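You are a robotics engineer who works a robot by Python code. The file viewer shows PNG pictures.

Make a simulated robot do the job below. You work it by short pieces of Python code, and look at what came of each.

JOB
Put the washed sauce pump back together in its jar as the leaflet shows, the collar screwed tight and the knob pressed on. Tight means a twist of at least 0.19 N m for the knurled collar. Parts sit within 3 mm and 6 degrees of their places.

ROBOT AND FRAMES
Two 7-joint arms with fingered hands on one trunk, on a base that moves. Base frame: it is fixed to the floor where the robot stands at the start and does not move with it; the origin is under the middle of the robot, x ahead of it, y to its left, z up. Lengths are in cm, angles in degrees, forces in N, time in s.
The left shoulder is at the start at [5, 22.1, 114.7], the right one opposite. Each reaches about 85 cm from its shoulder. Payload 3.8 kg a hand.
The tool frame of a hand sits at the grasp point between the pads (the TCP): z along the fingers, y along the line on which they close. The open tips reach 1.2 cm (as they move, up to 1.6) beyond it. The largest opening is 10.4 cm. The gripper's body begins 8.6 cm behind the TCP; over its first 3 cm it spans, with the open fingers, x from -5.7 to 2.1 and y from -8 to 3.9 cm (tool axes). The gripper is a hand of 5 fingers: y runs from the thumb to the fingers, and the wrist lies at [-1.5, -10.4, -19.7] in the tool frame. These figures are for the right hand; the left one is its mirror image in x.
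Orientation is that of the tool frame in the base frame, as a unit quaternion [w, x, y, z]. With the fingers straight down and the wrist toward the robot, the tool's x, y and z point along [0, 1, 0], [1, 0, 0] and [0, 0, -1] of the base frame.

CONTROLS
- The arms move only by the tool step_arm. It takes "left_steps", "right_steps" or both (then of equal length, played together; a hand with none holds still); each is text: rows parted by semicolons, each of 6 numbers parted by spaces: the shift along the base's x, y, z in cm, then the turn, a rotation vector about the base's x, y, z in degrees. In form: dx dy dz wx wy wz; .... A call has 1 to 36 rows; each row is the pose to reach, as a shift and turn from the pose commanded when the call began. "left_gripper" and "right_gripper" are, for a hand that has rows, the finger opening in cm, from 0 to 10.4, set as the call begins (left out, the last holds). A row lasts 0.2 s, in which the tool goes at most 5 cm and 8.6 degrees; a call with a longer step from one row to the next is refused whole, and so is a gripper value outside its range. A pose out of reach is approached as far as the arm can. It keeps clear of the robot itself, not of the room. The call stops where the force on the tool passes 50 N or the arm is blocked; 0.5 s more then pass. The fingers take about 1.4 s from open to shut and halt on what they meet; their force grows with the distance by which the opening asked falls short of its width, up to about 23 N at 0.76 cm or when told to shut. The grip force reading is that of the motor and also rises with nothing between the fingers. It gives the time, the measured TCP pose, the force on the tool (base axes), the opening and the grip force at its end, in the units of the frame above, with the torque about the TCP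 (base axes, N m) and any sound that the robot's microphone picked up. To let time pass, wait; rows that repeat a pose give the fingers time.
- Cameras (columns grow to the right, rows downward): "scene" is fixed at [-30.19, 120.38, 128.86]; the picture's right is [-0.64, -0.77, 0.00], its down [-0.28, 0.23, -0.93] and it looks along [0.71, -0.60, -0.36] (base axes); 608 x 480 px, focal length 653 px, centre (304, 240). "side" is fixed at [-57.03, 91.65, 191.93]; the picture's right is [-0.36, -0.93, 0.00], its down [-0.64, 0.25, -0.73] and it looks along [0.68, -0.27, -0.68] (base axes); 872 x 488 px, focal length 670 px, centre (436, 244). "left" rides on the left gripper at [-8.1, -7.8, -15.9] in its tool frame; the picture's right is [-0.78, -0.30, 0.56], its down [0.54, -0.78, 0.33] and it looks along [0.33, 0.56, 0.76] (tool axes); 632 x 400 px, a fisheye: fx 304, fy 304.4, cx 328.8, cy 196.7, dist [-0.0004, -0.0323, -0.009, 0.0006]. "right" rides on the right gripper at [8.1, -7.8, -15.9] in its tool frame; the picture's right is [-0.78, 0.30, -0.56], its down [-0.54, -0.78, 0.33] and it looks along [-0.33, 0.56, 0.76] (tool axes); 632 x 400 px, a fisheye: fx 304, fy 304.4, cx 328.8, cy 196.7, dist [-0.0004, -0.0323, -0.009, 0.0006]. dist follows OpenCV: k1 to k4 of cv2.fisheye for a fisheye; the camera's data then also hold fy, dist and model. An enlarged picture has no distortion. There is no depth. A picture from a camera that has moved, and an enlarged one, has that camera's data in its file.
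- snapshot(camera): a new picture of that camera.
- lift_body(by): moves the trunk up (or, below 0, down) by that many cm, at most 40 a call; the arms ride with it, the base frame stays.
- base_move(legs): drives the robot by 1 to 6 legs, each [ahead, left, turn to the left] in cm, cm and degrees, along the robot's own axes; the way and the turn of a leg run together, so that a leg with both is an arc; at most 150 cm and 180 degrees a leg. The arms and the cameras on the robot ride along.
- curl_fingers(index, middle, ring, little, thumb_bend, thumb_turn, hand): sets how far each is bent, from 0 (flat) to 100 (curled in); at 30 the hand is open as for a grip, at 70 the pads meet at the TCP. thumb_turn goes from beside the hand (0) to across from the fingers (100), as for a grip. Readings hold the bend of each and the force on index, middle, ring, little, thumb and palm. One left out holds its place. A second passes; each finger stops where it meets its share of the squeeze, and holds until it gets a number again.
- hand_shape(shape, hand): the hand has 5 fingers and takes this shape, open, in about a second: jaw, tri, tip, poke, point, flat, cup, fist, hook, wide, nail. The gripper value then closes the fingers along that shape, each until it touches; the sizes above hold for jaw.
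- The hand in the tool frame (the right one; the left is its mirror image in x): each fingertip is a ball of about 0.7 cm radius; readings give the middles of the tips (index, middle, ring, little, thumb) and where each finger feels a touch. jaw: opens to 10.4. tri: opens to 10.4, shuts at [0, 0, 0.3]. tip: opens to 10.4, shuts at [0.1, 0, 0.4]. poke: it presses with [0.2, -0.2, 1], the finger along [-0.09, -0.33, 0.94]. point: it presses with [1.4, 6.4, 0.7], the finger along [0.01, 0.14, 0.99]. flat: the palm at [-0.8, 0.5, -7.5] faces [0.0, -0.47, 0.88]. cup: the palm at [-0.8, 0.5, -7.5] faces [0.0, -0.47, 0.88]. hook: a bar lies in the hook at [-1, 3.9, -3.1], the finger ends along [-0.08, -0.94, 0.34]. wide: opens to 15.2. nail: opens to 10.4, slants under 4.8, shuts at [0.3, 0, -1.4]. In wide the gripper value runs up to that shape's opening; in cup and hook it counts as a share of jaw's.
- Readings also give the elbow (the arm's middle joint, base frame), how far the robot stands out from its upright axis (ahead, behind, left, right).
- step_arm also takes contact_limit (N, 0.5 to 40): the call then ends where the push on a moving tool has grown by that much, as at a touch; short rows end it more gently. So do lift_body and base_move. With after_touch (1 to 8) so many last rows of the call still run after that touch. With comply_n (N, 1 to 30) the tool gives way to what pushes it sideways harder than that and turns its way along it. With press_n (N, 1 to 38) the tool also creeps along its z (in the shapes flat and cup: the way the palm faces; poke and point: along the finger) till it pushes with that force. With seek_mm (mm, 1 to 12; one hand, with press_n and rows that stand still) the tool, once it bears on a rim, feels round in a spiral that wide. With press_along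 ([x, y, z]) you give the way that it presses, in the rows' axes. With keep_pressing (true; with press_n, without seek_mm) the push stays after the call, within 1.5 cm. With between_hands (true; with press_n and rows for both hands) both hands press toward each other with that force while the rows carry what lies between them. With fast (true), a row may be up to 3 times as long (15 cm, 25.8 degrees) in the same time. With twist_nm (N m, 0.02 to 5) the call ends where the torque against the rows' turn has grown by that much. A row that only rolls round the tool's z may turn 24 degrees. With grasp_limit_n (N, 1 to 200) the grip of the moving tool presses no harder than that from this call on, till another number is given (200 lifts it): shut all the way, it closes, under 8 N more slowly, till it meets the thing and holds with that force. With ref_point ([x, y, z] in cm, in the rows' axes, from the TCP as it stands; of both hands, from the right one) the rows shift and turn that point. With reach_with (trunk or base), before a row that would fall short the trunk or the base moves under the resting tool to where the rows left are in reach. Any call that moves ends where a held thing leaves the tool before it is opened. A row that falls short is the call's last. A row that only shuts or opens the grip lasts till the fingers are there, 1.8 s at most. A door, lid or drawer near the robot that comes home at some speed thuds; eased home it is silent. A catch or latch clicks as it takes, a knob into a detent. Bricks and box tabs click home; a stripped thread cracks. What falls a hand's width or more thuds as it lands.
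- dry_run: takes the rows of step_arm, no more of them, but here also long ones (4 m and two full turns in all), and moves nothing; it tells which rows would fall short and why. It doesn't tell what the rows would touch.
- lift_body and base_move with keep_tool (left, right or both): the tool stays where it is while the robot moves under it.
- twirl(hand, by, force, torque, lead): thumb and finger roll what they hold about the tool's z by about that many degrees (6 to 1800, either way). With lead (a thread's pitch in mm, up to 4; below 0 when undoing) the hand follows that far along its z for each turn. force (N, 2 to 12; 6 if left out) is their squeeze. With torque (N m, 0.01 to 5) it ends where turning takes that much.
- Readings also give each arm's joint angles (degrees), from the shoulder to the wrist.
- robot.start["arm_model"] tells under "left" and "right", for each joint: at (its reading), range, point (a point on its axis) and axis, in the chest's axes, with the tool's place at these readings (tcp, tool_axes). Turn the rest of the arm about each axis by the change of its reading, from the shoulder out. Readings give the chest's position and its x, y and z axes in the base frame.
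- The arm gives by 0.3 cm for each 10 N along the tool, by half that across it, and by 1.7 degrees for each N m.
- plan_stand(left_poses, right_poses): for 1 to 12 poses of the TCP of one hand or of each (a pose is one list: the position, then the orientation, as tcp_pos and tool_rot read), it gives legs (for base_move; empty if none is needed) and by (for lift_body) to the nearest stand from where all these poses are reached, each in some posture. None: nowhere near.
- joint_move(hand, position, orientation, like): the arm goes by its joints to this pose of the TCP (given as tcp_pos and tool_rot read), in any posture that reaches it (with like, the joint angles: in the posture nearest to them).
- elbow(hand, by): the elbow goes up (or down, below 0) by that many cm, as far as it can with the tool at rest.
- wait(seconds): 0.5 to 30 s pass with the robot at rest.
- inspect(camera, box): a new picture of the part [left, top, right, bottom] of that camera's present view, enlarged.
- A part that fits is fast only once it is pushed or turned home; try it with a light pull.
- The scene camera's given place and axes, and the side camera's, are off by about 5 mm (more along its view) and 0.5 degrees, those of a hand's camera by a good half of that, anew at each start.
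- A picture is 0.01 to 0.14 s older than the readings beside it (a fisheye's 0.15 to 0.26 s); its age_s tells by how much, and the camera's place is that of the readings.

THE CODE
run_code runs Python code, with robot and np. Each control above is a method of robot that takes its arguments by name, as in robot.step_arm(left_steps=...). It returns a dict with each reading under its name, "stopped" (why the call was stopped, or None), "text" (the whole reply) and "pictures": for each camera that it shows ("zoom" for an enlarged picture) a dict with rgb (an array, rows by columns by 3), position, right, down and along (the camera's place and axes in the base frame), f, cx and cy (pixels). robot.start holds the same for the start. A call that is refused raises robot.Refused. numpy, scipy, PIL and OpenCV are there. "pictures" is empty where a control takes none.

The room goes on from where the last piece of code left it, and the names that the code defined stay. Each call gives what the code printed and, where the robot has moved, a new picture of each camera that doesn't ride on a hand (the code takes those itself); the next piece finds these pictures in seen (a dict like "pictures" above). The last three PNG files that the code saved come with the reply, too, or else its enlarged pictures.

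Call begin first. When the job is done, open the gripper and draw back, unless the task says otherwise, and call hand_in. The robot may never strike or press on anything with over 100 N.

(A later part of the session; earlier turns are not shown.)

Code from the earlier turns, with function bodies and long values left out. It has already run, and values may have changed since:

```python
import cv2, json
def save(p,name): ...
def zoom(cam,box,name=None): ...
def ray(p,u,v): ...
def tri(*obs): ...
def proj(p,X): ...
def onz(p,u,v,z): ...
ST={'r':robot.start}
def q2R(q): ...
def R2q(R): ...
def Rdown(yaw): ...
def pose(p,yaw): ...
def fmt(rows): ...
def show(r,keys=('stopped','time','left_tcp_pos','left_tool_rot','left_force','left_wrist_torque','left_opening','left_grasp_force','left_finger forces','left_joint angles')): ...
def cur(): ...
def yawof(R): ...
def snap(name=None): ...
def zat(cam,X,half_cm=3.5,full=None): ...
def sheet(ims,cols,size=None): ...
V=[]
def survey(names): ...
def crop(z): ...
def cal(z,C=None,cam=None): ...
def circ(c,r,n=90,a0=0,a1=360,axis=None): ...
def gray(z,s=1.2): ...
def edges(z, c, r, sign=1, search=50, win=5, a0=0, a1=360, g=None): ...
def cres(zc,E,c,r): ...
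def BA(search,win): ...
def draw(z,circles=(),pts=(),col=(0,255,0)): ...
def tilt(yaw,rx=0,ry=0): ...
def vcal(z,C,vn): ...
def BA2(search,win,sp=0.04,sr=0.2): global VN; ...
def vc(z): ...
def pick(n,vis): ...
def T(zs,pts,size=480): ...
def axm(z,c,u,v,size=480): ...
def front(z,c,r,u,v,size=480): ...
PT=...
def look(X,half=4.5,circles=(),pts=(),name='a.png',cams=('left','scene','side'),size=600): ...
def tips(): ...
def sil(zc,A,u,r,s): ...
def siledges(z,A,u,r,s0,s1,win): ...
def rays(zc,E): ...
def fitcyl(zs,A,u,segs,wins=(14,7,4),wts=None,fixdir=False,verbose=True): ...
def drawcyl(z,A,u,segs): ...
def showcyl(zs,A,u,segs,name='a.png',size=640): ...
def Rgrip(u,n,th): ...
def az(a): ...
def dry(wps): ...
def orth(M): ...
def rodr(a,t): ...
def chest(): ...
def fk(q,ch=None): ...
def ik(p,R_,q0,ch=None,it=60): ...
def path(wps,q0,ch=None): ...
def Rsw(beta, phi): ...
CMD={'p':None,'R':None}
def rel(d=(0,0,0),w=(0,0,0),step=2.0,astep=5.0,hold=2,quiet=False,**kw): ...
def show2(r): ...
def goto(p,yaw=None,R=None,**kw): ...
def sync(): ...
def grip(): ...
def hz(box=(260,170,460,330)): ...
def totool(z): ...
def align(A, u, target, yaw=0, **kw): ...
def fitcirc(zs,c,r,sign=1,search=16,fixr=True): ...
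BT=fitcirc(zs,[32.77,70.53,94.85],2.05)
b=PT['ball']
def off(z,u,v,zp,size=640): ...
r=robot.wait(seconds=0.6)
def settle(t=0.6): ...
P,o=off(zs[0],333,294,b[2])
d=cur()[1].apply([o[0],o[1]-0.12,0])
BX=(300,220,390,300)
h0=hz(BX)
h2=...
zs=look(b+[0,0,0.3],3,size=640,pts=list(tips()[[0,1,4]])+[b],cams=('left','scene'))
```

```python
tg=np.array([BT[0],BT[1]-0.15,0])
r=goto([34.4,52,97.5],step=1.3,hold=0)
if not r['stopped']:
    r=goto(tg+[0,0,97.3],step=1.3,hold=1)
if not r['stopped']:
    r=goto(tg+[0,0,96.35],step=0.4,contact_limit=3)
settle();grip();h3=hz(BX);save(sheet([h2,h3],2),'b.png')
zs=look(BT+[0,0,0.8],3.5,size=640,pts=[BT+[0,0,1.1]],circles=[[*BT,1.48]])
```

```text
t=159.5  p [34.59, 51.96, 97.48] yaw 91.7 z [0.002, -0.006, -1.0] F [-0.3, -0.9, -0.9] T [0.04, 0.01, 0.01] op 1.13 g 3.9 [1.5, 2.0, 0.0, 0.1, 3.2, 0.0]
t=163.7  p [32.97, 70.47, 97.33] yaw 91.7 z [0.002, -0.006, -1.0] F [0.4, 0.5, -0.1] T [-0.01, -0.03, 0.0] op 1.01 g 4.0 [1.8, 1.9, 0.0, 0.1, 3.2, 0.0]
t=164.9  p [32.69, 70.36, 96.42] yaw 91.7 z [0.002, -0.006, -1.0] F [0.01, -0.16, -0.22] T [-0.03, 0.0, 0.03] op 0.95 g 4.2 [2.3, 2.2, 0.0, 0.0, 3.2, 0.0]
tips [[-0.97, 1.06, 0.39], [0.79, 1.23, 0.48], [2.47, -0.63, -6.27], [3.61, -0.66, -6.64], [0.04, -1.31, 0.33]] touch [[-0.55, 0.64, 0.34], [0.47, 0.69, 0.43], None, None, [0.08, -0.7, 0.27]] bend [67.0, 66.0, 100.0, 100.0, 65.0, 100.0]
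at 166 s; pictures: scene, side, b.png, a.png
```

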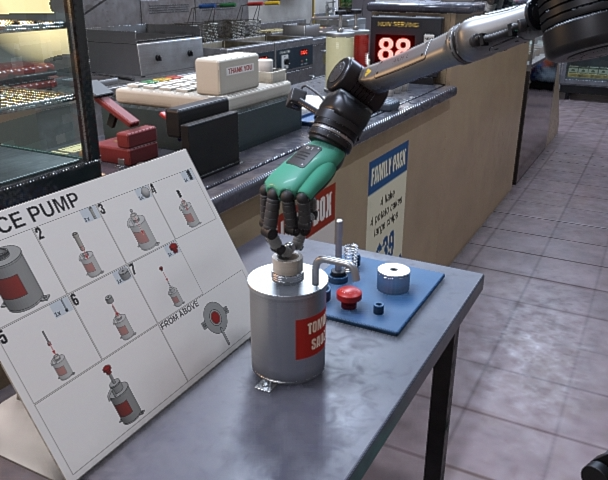

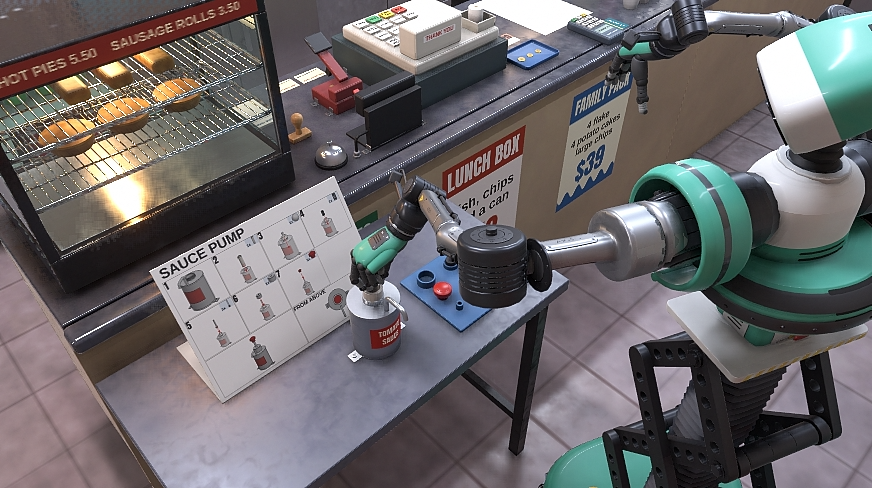

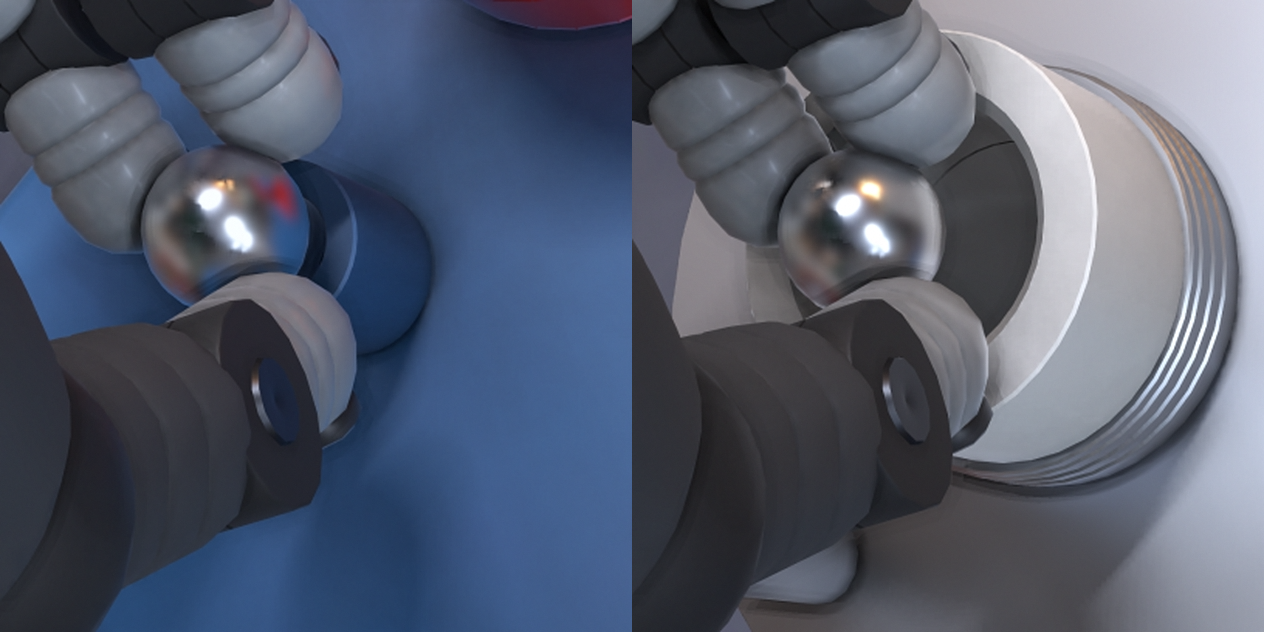

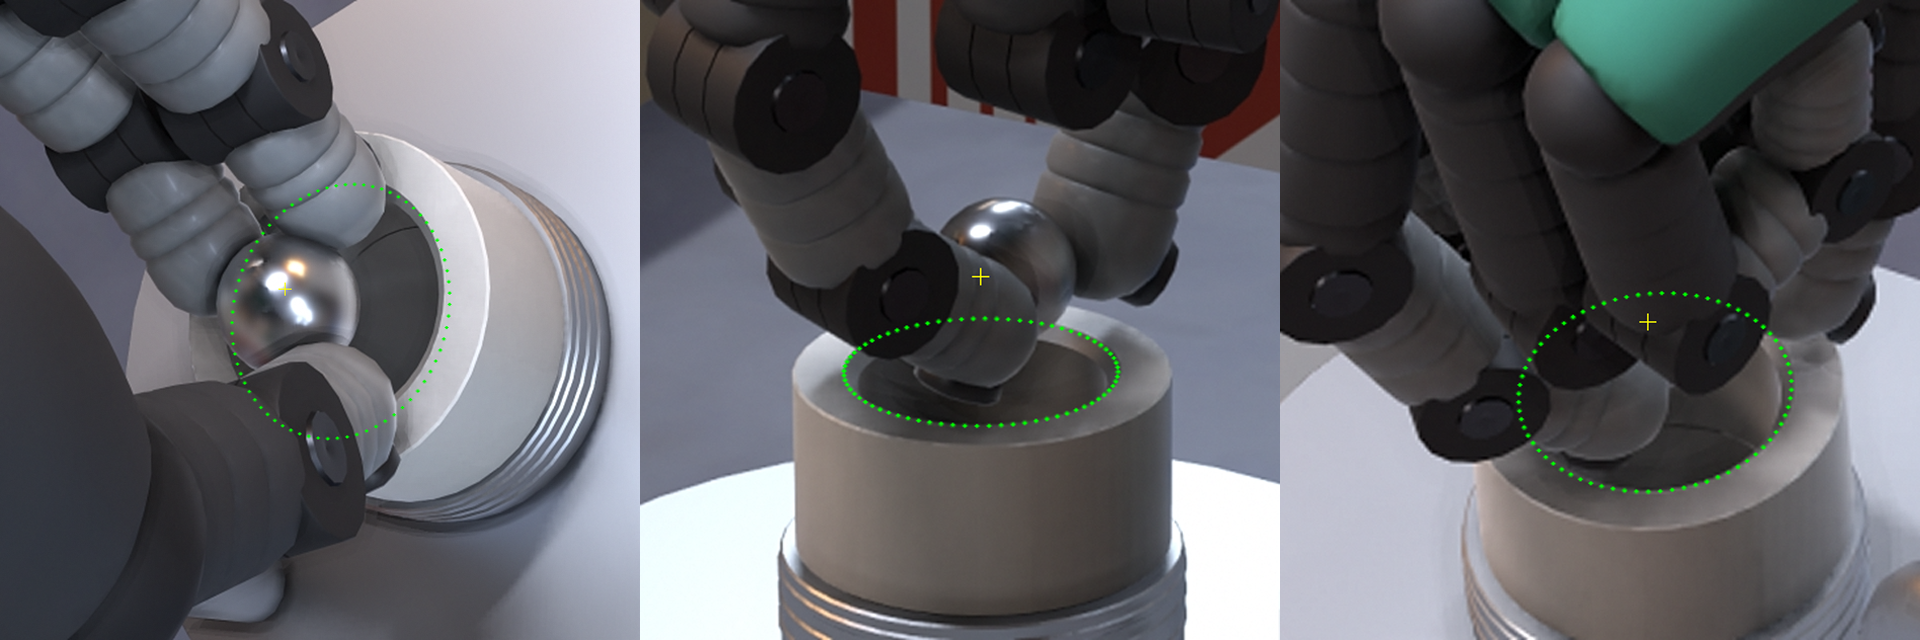

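```python
rel([0.13,0.16,-0.2],step=0.15,contact_limit=3)
settle()
rel(left_gripper=1.4);rel(left_gripper=1.9);show2(settle(1.0))
rel([0,0,5],step=1.5)
# put the hand camera over the bore
def camover(X,yaw,z,**kw):
    R_=Rdown(yaw);c=R_.apply([-8.1,-7.8,-15.9]);return goto([X[0]-c[0],X[1]-c[1],z],yaw,**kw)
R_=tilt(60,0,-20);c=R_.apply([-8.1,-7.8,-15.9]);print(c)
goto([BT[0]-c[0],BT[1]-c[1],101],R=R_,left_gripper=4);settle()
zs=look(BT,3,size=640,cams=('left',));snap('b.png')
```

```text
t=166.5  p [32.81, 70.44, 96.22] yaw 91.7 z [0.002, -0.006, -1.0] F [0.29, -0.03, 0.35] T [0.0, 0.0, -0.03] op 0.94 g 4.0 [2.3, 2.4, 0.0, 0.0, 3.1, 0.0]
t=168.5  p [32.82, 70.43, 96.23] yaw 91.7 z [0.002, -0.006, -1.0] F [0.09, 0.07, 0.02] T [0.0, 0.01, 0.03] op 1.46 g 0.1 [0.0, 0.1, 0.0, 0.0, 0.1, 0.0]
t=169.2  p [32.82, 70.43, 96.23] yaw 91.7 z [0.002, -0.006, -1.0] F [0.08, 0.18, 0.28] T [-0.01, -0.02, 0.01] op 1.96 g 0.0 [0.0, 0.1, 0.0, 0.1, 0.0, 0.0]
t=170.2  p [32.82, 70.43, 96.23] yaw 91.7 z [0.002, -0.006, -1.0] F [0.12, 0.17, 0.12] T [-0.01, -0.05, 0.02] op 1.96 g 0.1 [0.1, 0.1, 0.0, 0.1, 0.0, 0.0]
t=172.1  p [32.9, 70.45, 101.2] yaw 91.7 z [0.002, -0.006, -1.0] F [0.1, -0.13, -0.16] T [-0.03, 0.0, -0.02] op 1.96 g 0.1 [0.1, 0.0, 0.1, 0.0, 0.0, 0.2]
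[-2.01778909 -7.84169312 17.71147583]
t=174.8  p [34.89, 78.34, 100.94] yaw 60.0 z [0.302, -0.167, -0.939] F [0.21, -0.18, -0.3] T [0.03, -0.02, 0.03] op 4.0 g 0.0 [0.0, 0.0, 0.0, 0.1, 0.0, 0.1]
at 175 s; pictures: scene, side, a.png, b.png
```

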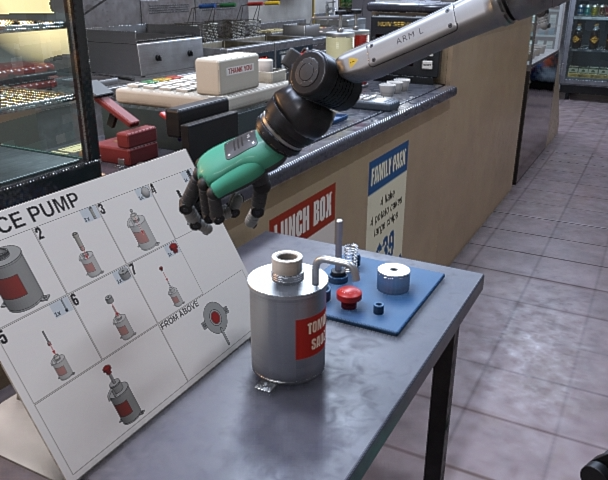

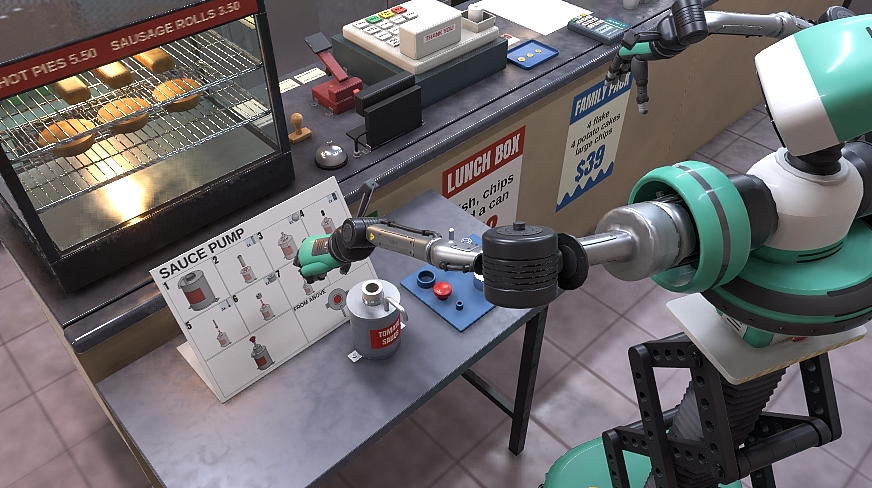

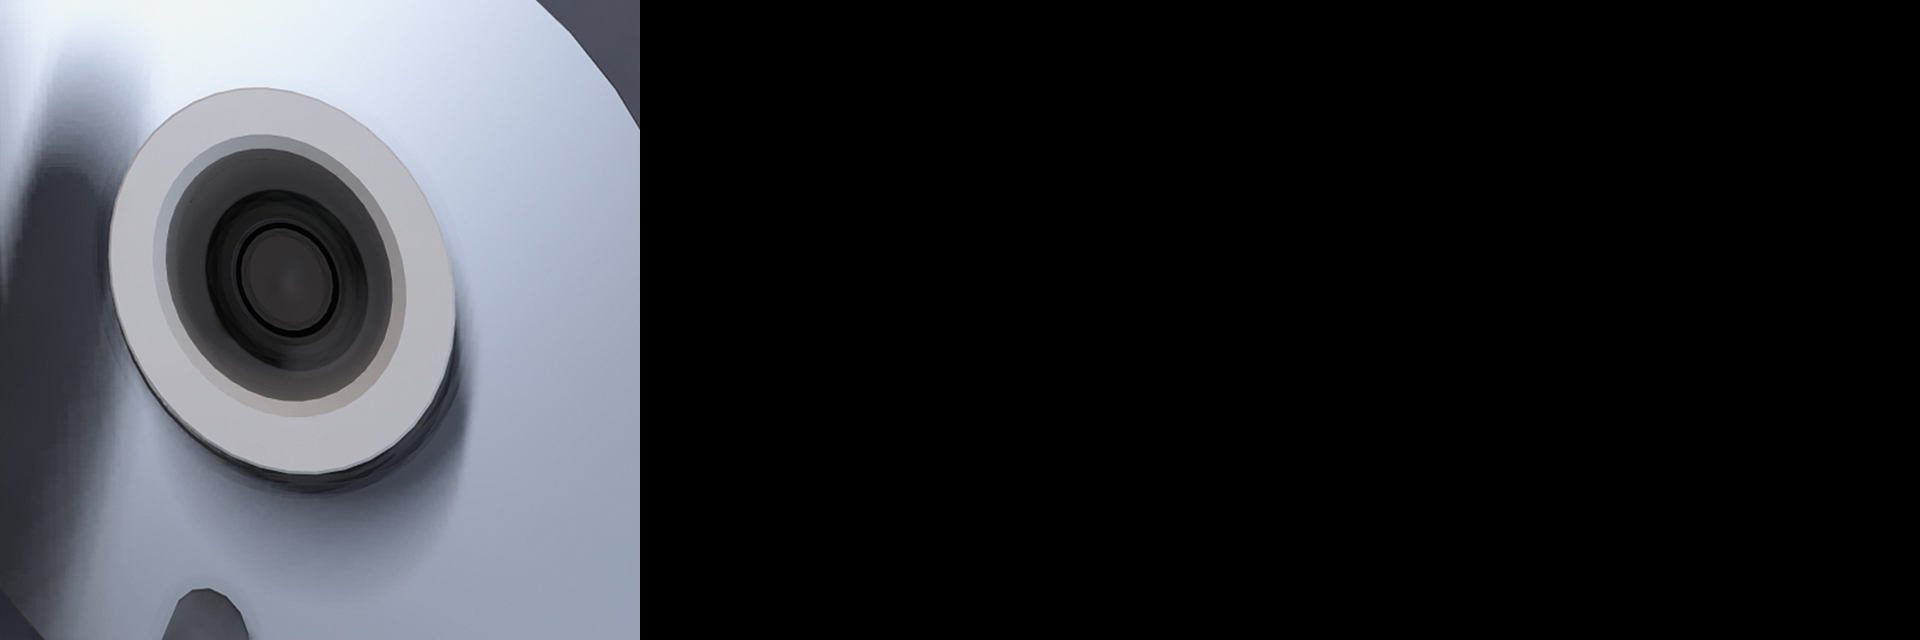

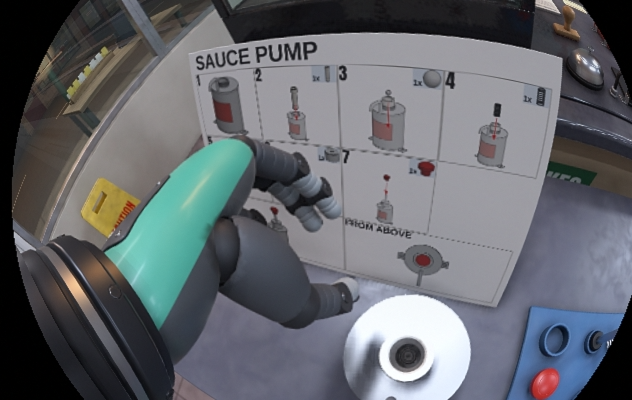

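```python
z=zat('left',BT-[0,0,5],1.4)
g=lambda im:(np.clip(im/255*2.8,0,1)**0.8*255).astype(np.uint8)
e=V[3]['barrel']['rgb'][130:300,210:390]
save(sheet([g(z['rgb']),cv2.resize(g(e),(632,600),interpolation=cv2.INTER_CUBIC)],2),'a.png')
```

```text
at 175 s; pictures: a.png
```

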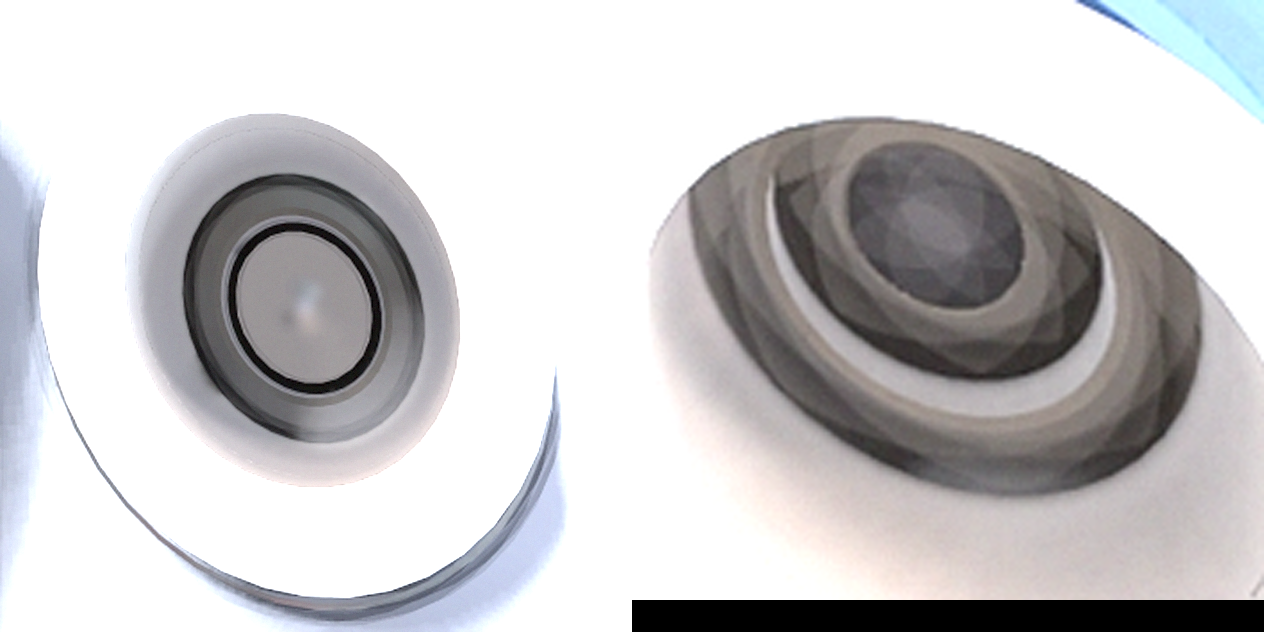

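```python
sp=PT['spring'];Rs=tilt(-25,0,5)
wp=[([38,62,103],Rdown(40)),([47,46,100],Rdown(-10)),(sp+[0,0,10],Rs),(sp+[0,0,-0.4],Rs),(sp+[0,0,19],Rs),([40,58,103],Rdown(30)),([32.8,70.5,102],Rdown(75))]
path(wp,ST['r']['left_joint angles']);dry(wp)
goto([37,64,103],40,left_gripper=3.8);goto([47,46,100],-10)
goto(sp+[0,0,8.5],R=Rs);settle();print(ST['r']['left_joint angles'])
zs=look(sp+[-1,2,4],8,size=640,circles=[[*sp,1.2]],pts=[PT['rod']])
```

```text
[ 38  62 103] [ 38. 107. -48. 115.  62. -55.  69.] err 0.00 margin 29 elbow [ -2.  61. 131.]
[ 47  46 100] [ 40.  79. -41. 107.  70. -54.  18.] err 0.00 margin 37 elbow [  6.  60. 120.]
[49.4 42.8 93.8] [ 40.  68. -45. 100.  67. -50.   0.] err 0.00 margin 44 elbow [  9.  58. 116.]
[49.4 42.8 83.4] [ 34.  61. -49.  90.  61. -39.  -3.] err 0.00 margin 54 elbow [ 10.  56. 112.]
[ 49.4  42.8 102.8] [ 48.  71. -42. 104.  72. -61.   1.] err 0.00 margin 40 elbow [  9.  59. 119.]
[ 40  58 103] [ 37. 103. -45. 116.  62. -55.  62.] err 0.00 margin 28 elbow [ -1.  61. 130.]
[ 32.8  70.5 102. ] [ 35. 108. -49. 109.  61. -69.  94.] err 0.00 margin 35 elbow [ -3.  60. 132.]
every row is in reach
left fingertips at the last pose, as now bent (base frame): [[34.4, 72.9, 101.6], [32.7, 73.3, 101.6], [30.2, 70.5, 107.5], [29.0, 70.6, 108.2], [32.1, 67.8, 101.7]]
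t=178.1  p [36.98, 64.12, 102.9] yaw 40.1 z [0.002, -0.001, -1.0] F [-0.16, -0.26, 0.17] T [0.0, 0.01, 0.01] op 3.9 g 0.0 [0.0, 0.0, 0.0, 0.0, 0.0, 0.1]
t=181.4  p [47.03, 46.04, 100.01] yaw -10.0 z [0.006, -0.0, -1.0] F [-0.25, -0.54, -0.24] T [0.0, 0.01, 0.02] op 3.9 g 0.0 [0.0, 0.0, 0.1, 0.0, 0.0, 0.1]
t=183.5  p [49.4, 42.62, 92.35] yaw -25.0 z [0.042, 0.079, -0.996] F [-0.11, -0.49, -0.05] T [0.01, -0.01, 0.03] op 3.9 g 0.1 [0.1, 0.0, 0.0, 0.1, 0.1, 0.2]
[39.2, 67.6, -46.7, 99.2, 65.4, -48.0, 0.8]
at 184 s; pictures: scene, side, a.png
```

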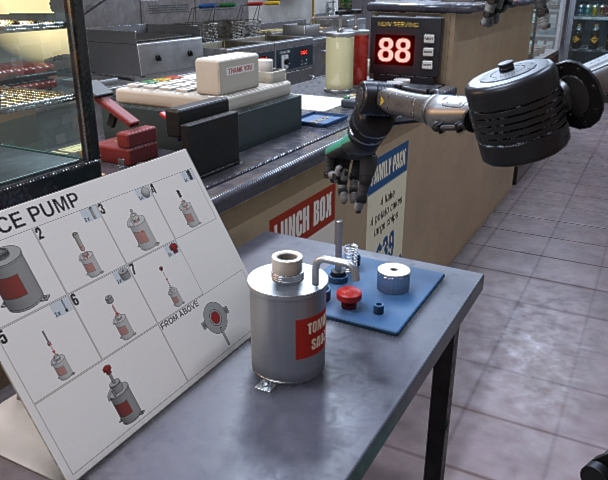

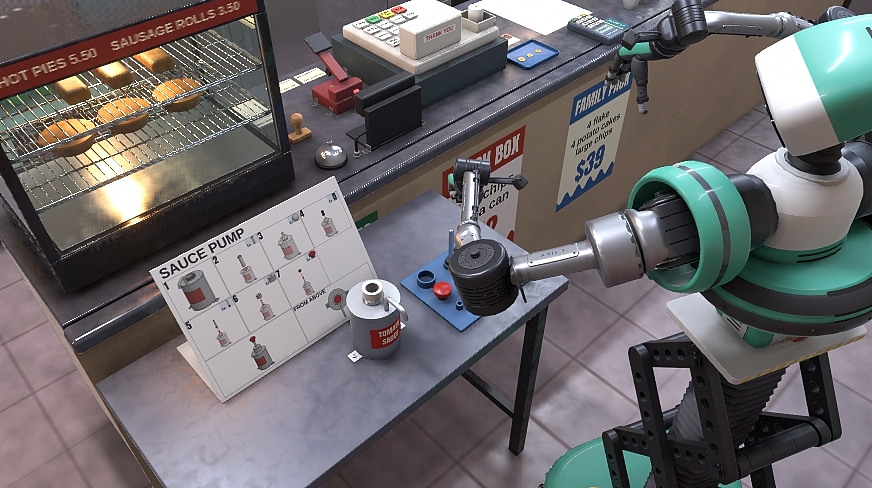

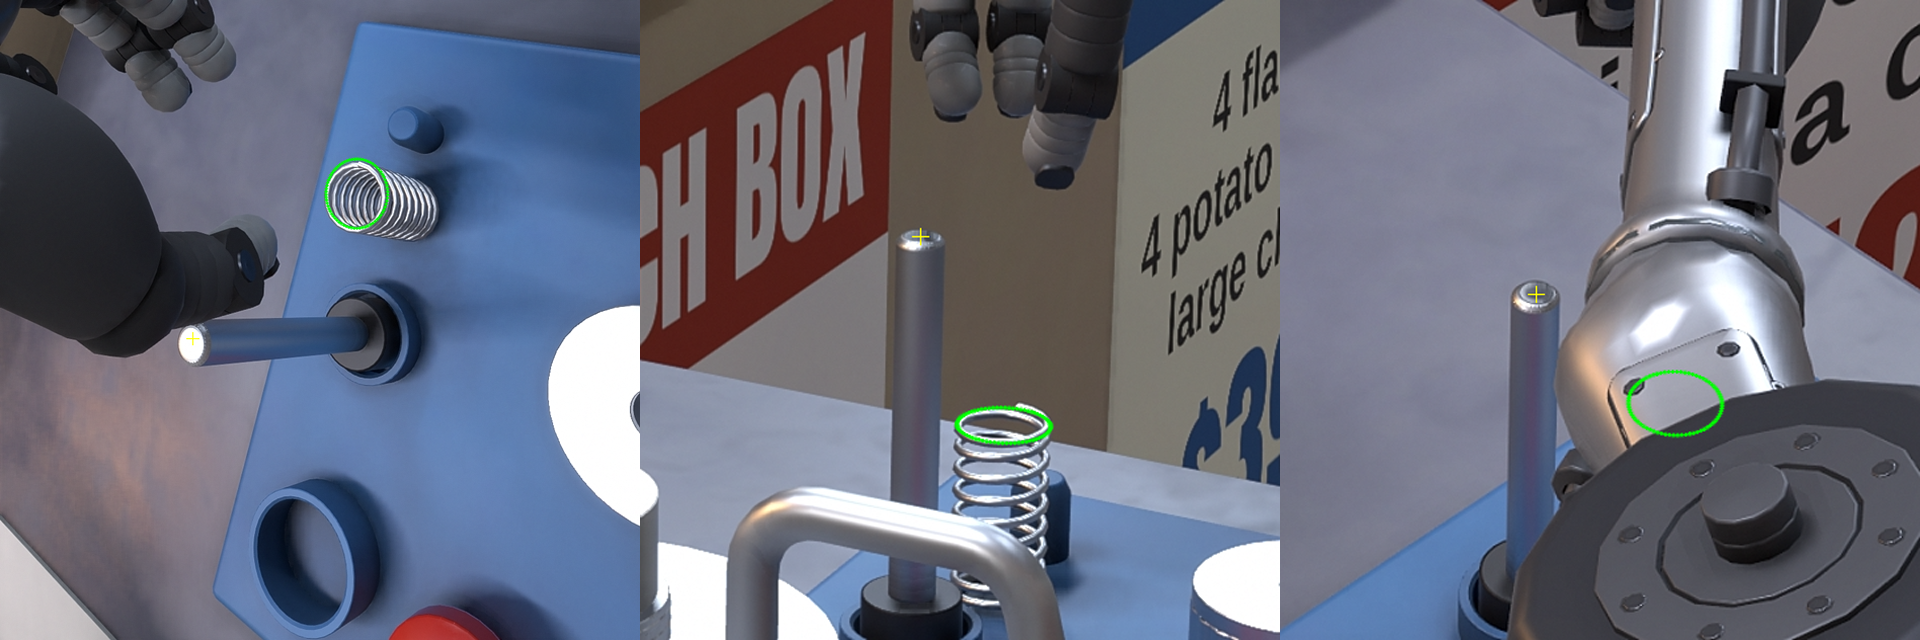

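```python
goto(sp+[0,0.0,2.2],R=Rs,step=0.6,contact_limit=2);settle()
zs=look(sp+[-1,2,4.5],7,size=640,circles=[[*sp,1.2]],pts=[PT['rod']],cams=('left','scene'))
print(cur()[1].inv().apply(PT['rod']-cur()[0]))
```

```text
t=187.2  p [49.33, 42.93, 85.99] yaw -24.9 z [0.04, 0.078, -0.996] F [0.06, -0.33, 0.09] T [0.02, -0.02, -0.01] op 3.9 g 0.0 [0.0, 0.1, 0.0, 0.1, 0.0, 0.0]
[ 3.76453752 -3.42077222 -4.24960877]
at 188 s; pictures: scene, side, a.png
```

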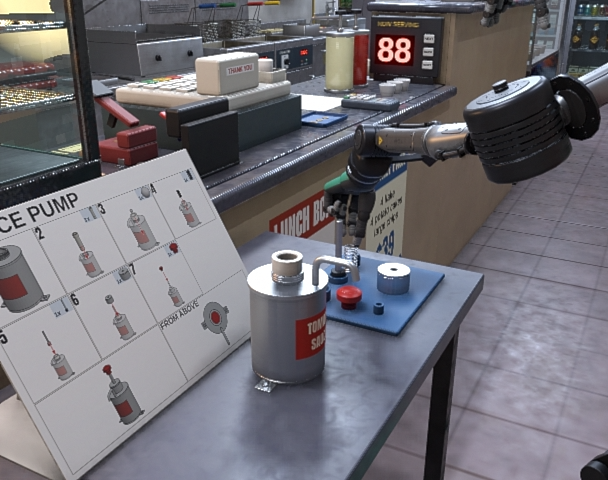

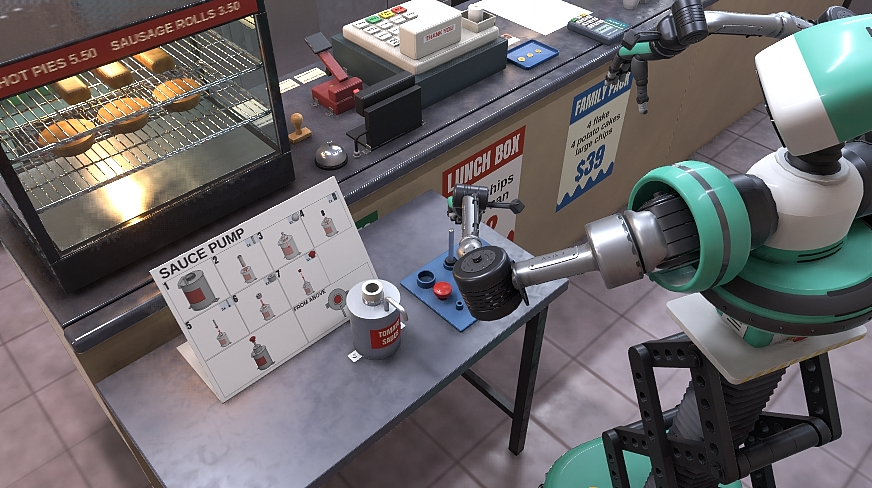

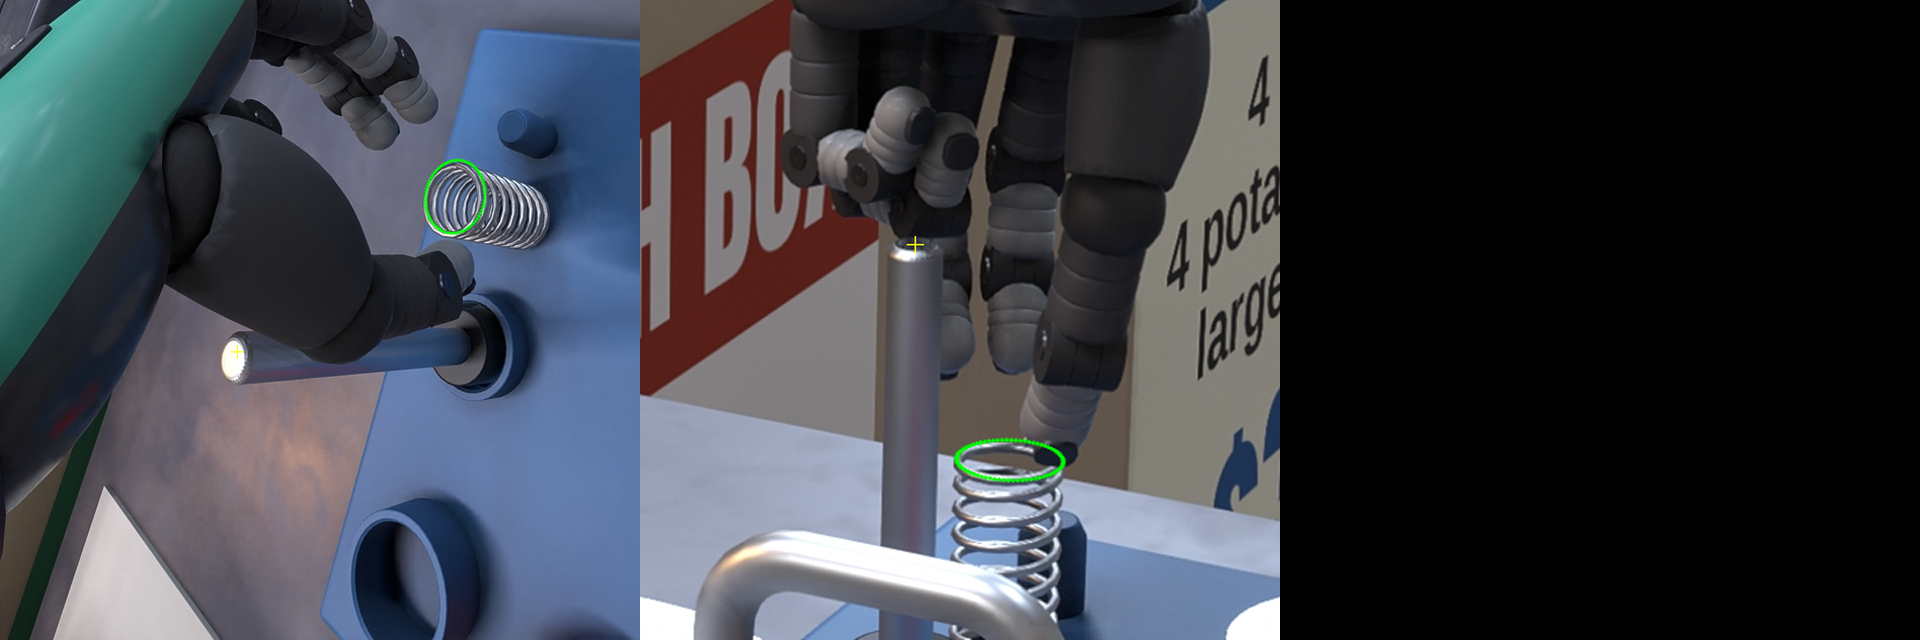

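```python
tg=np.array([sp[0],sp[1],82.95])-Rs.apply([0,0.08,0.36])
goto(tg+[-0.06,-0.03,0],R=Rs,step=0.4,contact_limit=2,left_gripper=3.2);show2(settle());grip()
zs=look(sp+[0,0,-1.2],3.5,size=640,circles=[[*sp,1.17],[sp[0],sp[1],79.0,1.17]],pts=tips()[[0,1,4]],cams=('left','scene'))
```

```text
t=189.8  p [49.23, 42.68, 83.38] yaw -24.8 z [0.035, 0.086, -0.996] F [-0.07, 0.39, -0.07] T [0.02, 0.03, -0.01] op 3.34 g 0.2 [0.1, 0.0, 0.0, 0.0, 0.1, 0.0]
t=190.4  p [49.23, 42.69, 83.38] yaw -24.8 z [0.035, 0.086, -0.996] F [0.24, -0.14, -0.11] T [0.03, -0.01, 0.0] op 3.34 g 0.1 [0.1, 0.0, 0.1, 0.0, 0.0, 0.0]
tips [[-0.86, 2.39, 0.4], [0.86, 2.31, 0.35], [2.48, -0.69, -5.56], [3.57, -0.82, -6.11], [-0.01, -2.44, 0.33]] touch None bend [58.0, 57.0, 95.0, 96.0, 57.0, 100.0]
at 190 s; pictures: scene, side, a.png
```

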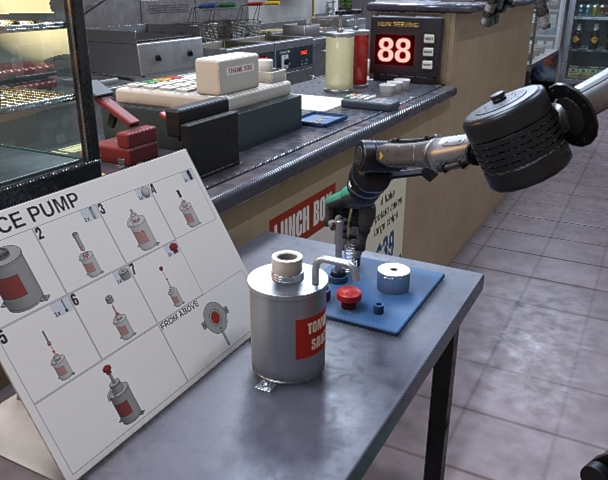

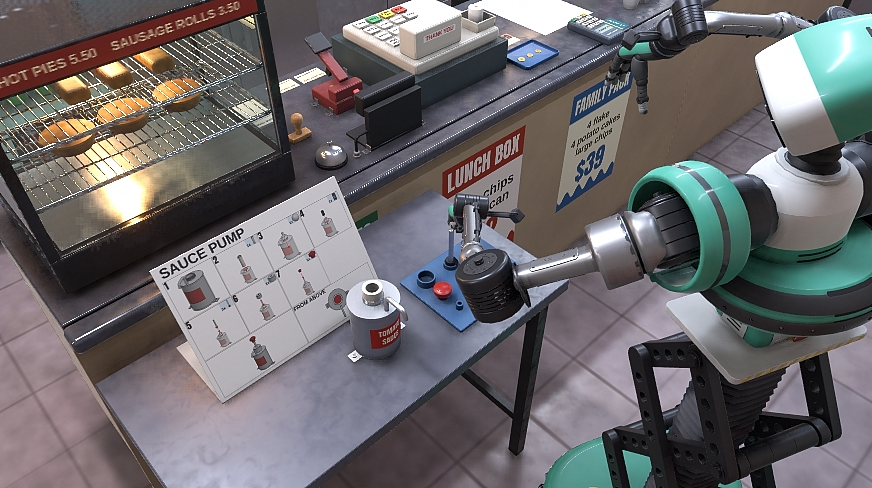

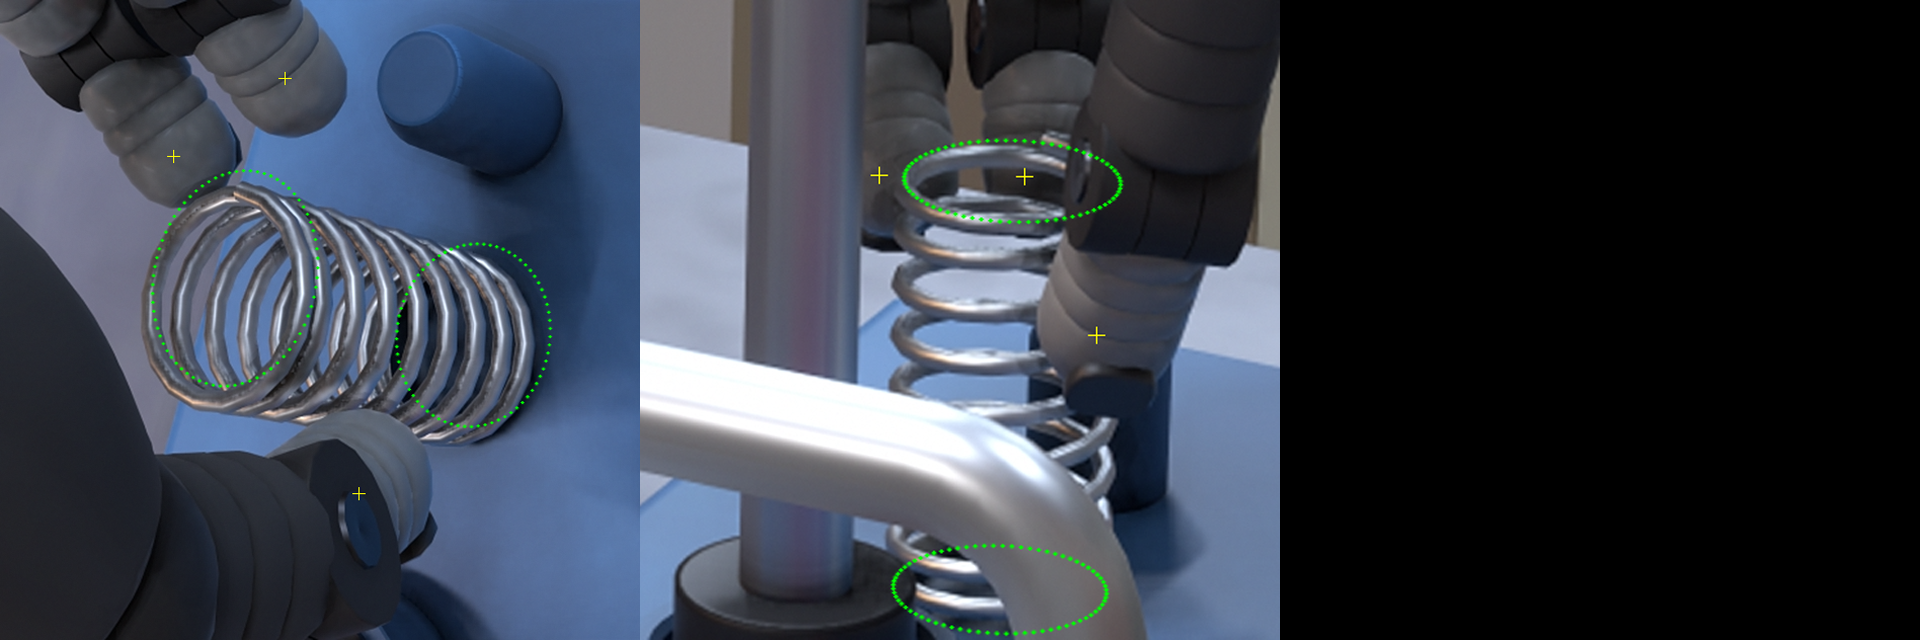

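```python
Pa,oa=off(zs[0],229,298,83.82);Pb,ob=off(zs[0],455,346,79.1);print(Pa,oa,Pb,ob)
Pg=Pa+(Pb-Pa)*0.18;o=zs[0]['R'].inv().apply(Pg-zs[0]['tcp']);print(o)
d=cur()[1].apply([o[0]+0.01,o[1]-0.07,0]);d[2]=0;print(d)
rel(d,hold=3);settle();grip()
zs=look(sp+[0,0,-1.2],3.5,size=640,circles=[[*sp,1.17],[sp[0],sp[1],79.0,1.17]],pts=tips()[[0,1,4]],cams=('left','scene'))
```

```text
[49.23974428 42.9893127  83.82      ] [ 0.31539779 -0.11887957 -0.41191616] [49.37675321 43.01875198 79.1       ] [-0.03957229  0.01469914  4.29490772]
[ 0.25150318 -0.0948354   0.43531214]
[-0.04013564  0.30547531  0.        ]
t=191.3  p [49.21, 43.02, 83.25] yaw -24.8 z [0.035, 0.086, -0.996] F [0.02, -0.15, -0.03] T [0.0, -0.01, 0.04] op 3.34 g 0.1 [0.1, 0.0, 0.1, 0.0, 0.0, 0.0]
tips [[-0.86, 2.39, 0.4], [0.86, 2.31, 0.35], [2.48, -0.69, -5.56], [3.57, -0.82, -6.11], [-0.01, -2.44, 0.33]] touch None bend [58.0, 57.0, 95.0, 96.0, 57.0, 100.0]
at 192 s; pictures: scene, side, a.png
```

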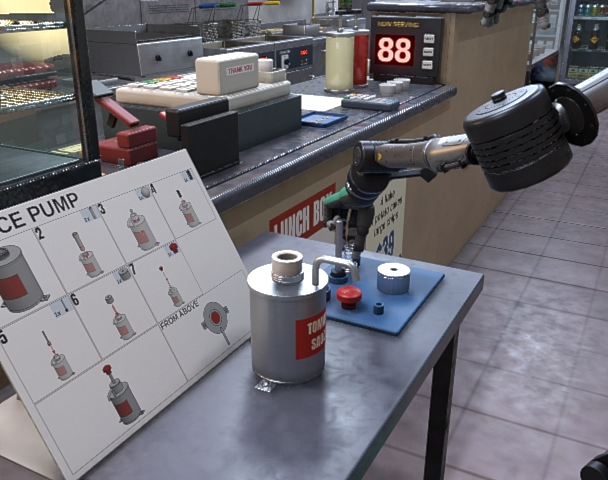

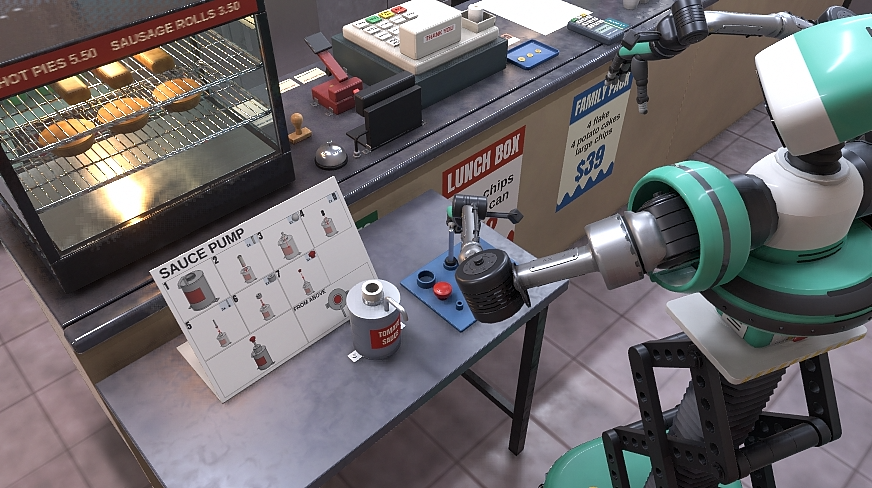

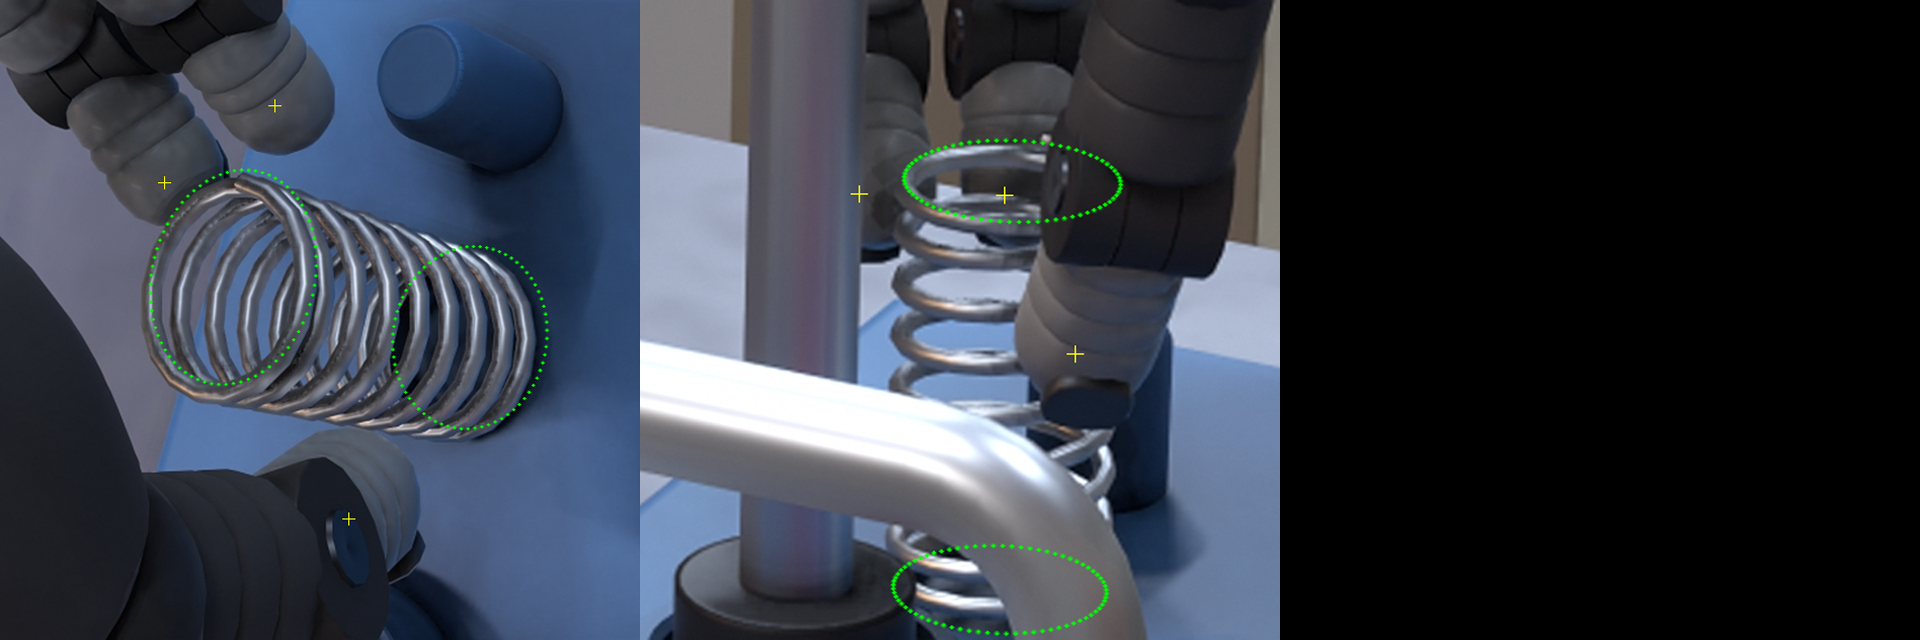

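```python
rel(left_gripper=2.6)
rel(left_gripper=0,grasp_limit_n=4,hold=6);settle();grip()
BX=(300,205,420,315);h0=hz(BX)
if sum(ST['r']['left_finger forces'][:2])>1.5:
    rel([0,0,0.4],step=0.15);settle();grip();h1=hz(BX)
    show2(settle(6));grip();h2=hz(BX)
    save(sheet([h0,h1,h2],3),'b.png')
zs=look(sp+[0,0,-1.2],3.5,size=640,pts=tips()[[0,1,4]],cams=('left','scene'))
```

```text
t=193.5  p [49.22, 43.02, 83.25] yaw -24.8 z [0.035, 0.086, -0.996] F [0.21, 0.14, -0.02] T [0.04, 0.01, 0.03] op 2.57 g 0.1 [0.0, 0.0, 0.0, 0.0, 0.1, 0.1]
t=195.5  p [49.22, 43.02, 83.26] yaw -24.8 z [0.035, 0.086, -0.996] F [0.04, 0.16, 0.0] T [-0.02, -0.03, -0.01] op 1.79 g 3.8 [2.2, 2.3, 0.0, 0.0, 4.5, 0.1]
tips [[-0.88, 1.64, 0.42], [0.9, 1.71, 0.39], [2.55, -0.66, -6.22], [3.49, -0.65, -6.84], [0.11, -1.67, 0.26]] touch [[-0.74, 1.1, 0.37], [0.59, 1.26, 0.38], None, None, [0.01, -1.14, 0.3]] bend [63.0, 63.0, 100.0, 100.0, 63.0, 100.0]
t=197.4  p [49.27, 43.1, 83.63] yaw -24.8 z [0.035, 0.086, -0.996] F [-0.04, -0.27, -0.24] T [-0.01, 0.03, 0.0] op 1.62 g 3.6 [2.5, 2.1, 0.0, 0.0, 4.6, 0.0]
tips [[-0.88, 1.64, 0.42], [0.9, 1.71, 0.39], [2.55, -0.66, -6.22], [3.49, -0.65, -6.84], [-0.07, -1.76, 0.25]] touch [[-0.74, 1.07, 0.42], [0.63, 1.25, 0.44], None, None, [-0.05, -1.05, 0.32]] bend [63.0, 63.0, 100.0, 100.0, 64.0, 100.0]
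t=204.0  p [49.26, 43.1, 83.62] yaw -24.8 z [0.035, 0.086, -0.996] F [0.02, 0.0, -0.12] T [-0.02, -0.01, 0.0] op 1.69 g 3.7 [2.4, 2.1, 0.1, 0.0, 4.4, 0.0]
tips [[-0.88, 1.64, 0.42], [0.9, 1.71, 0.39], [2.55, -0.66, -6.22], [3.49, -0.65, -6.84], [-0.07, -1.76, 0.25]] touch [[-0.67, 1.14, 0.31], [0.58, 1.29, 0.43], None, None, [-0.02, -1.06, 0.34]] bend [63.0, 63.0, 100.0, 100.0, 64.0, 100.0]
at 204 s; pictures: scene, side, b.png, a.png
```

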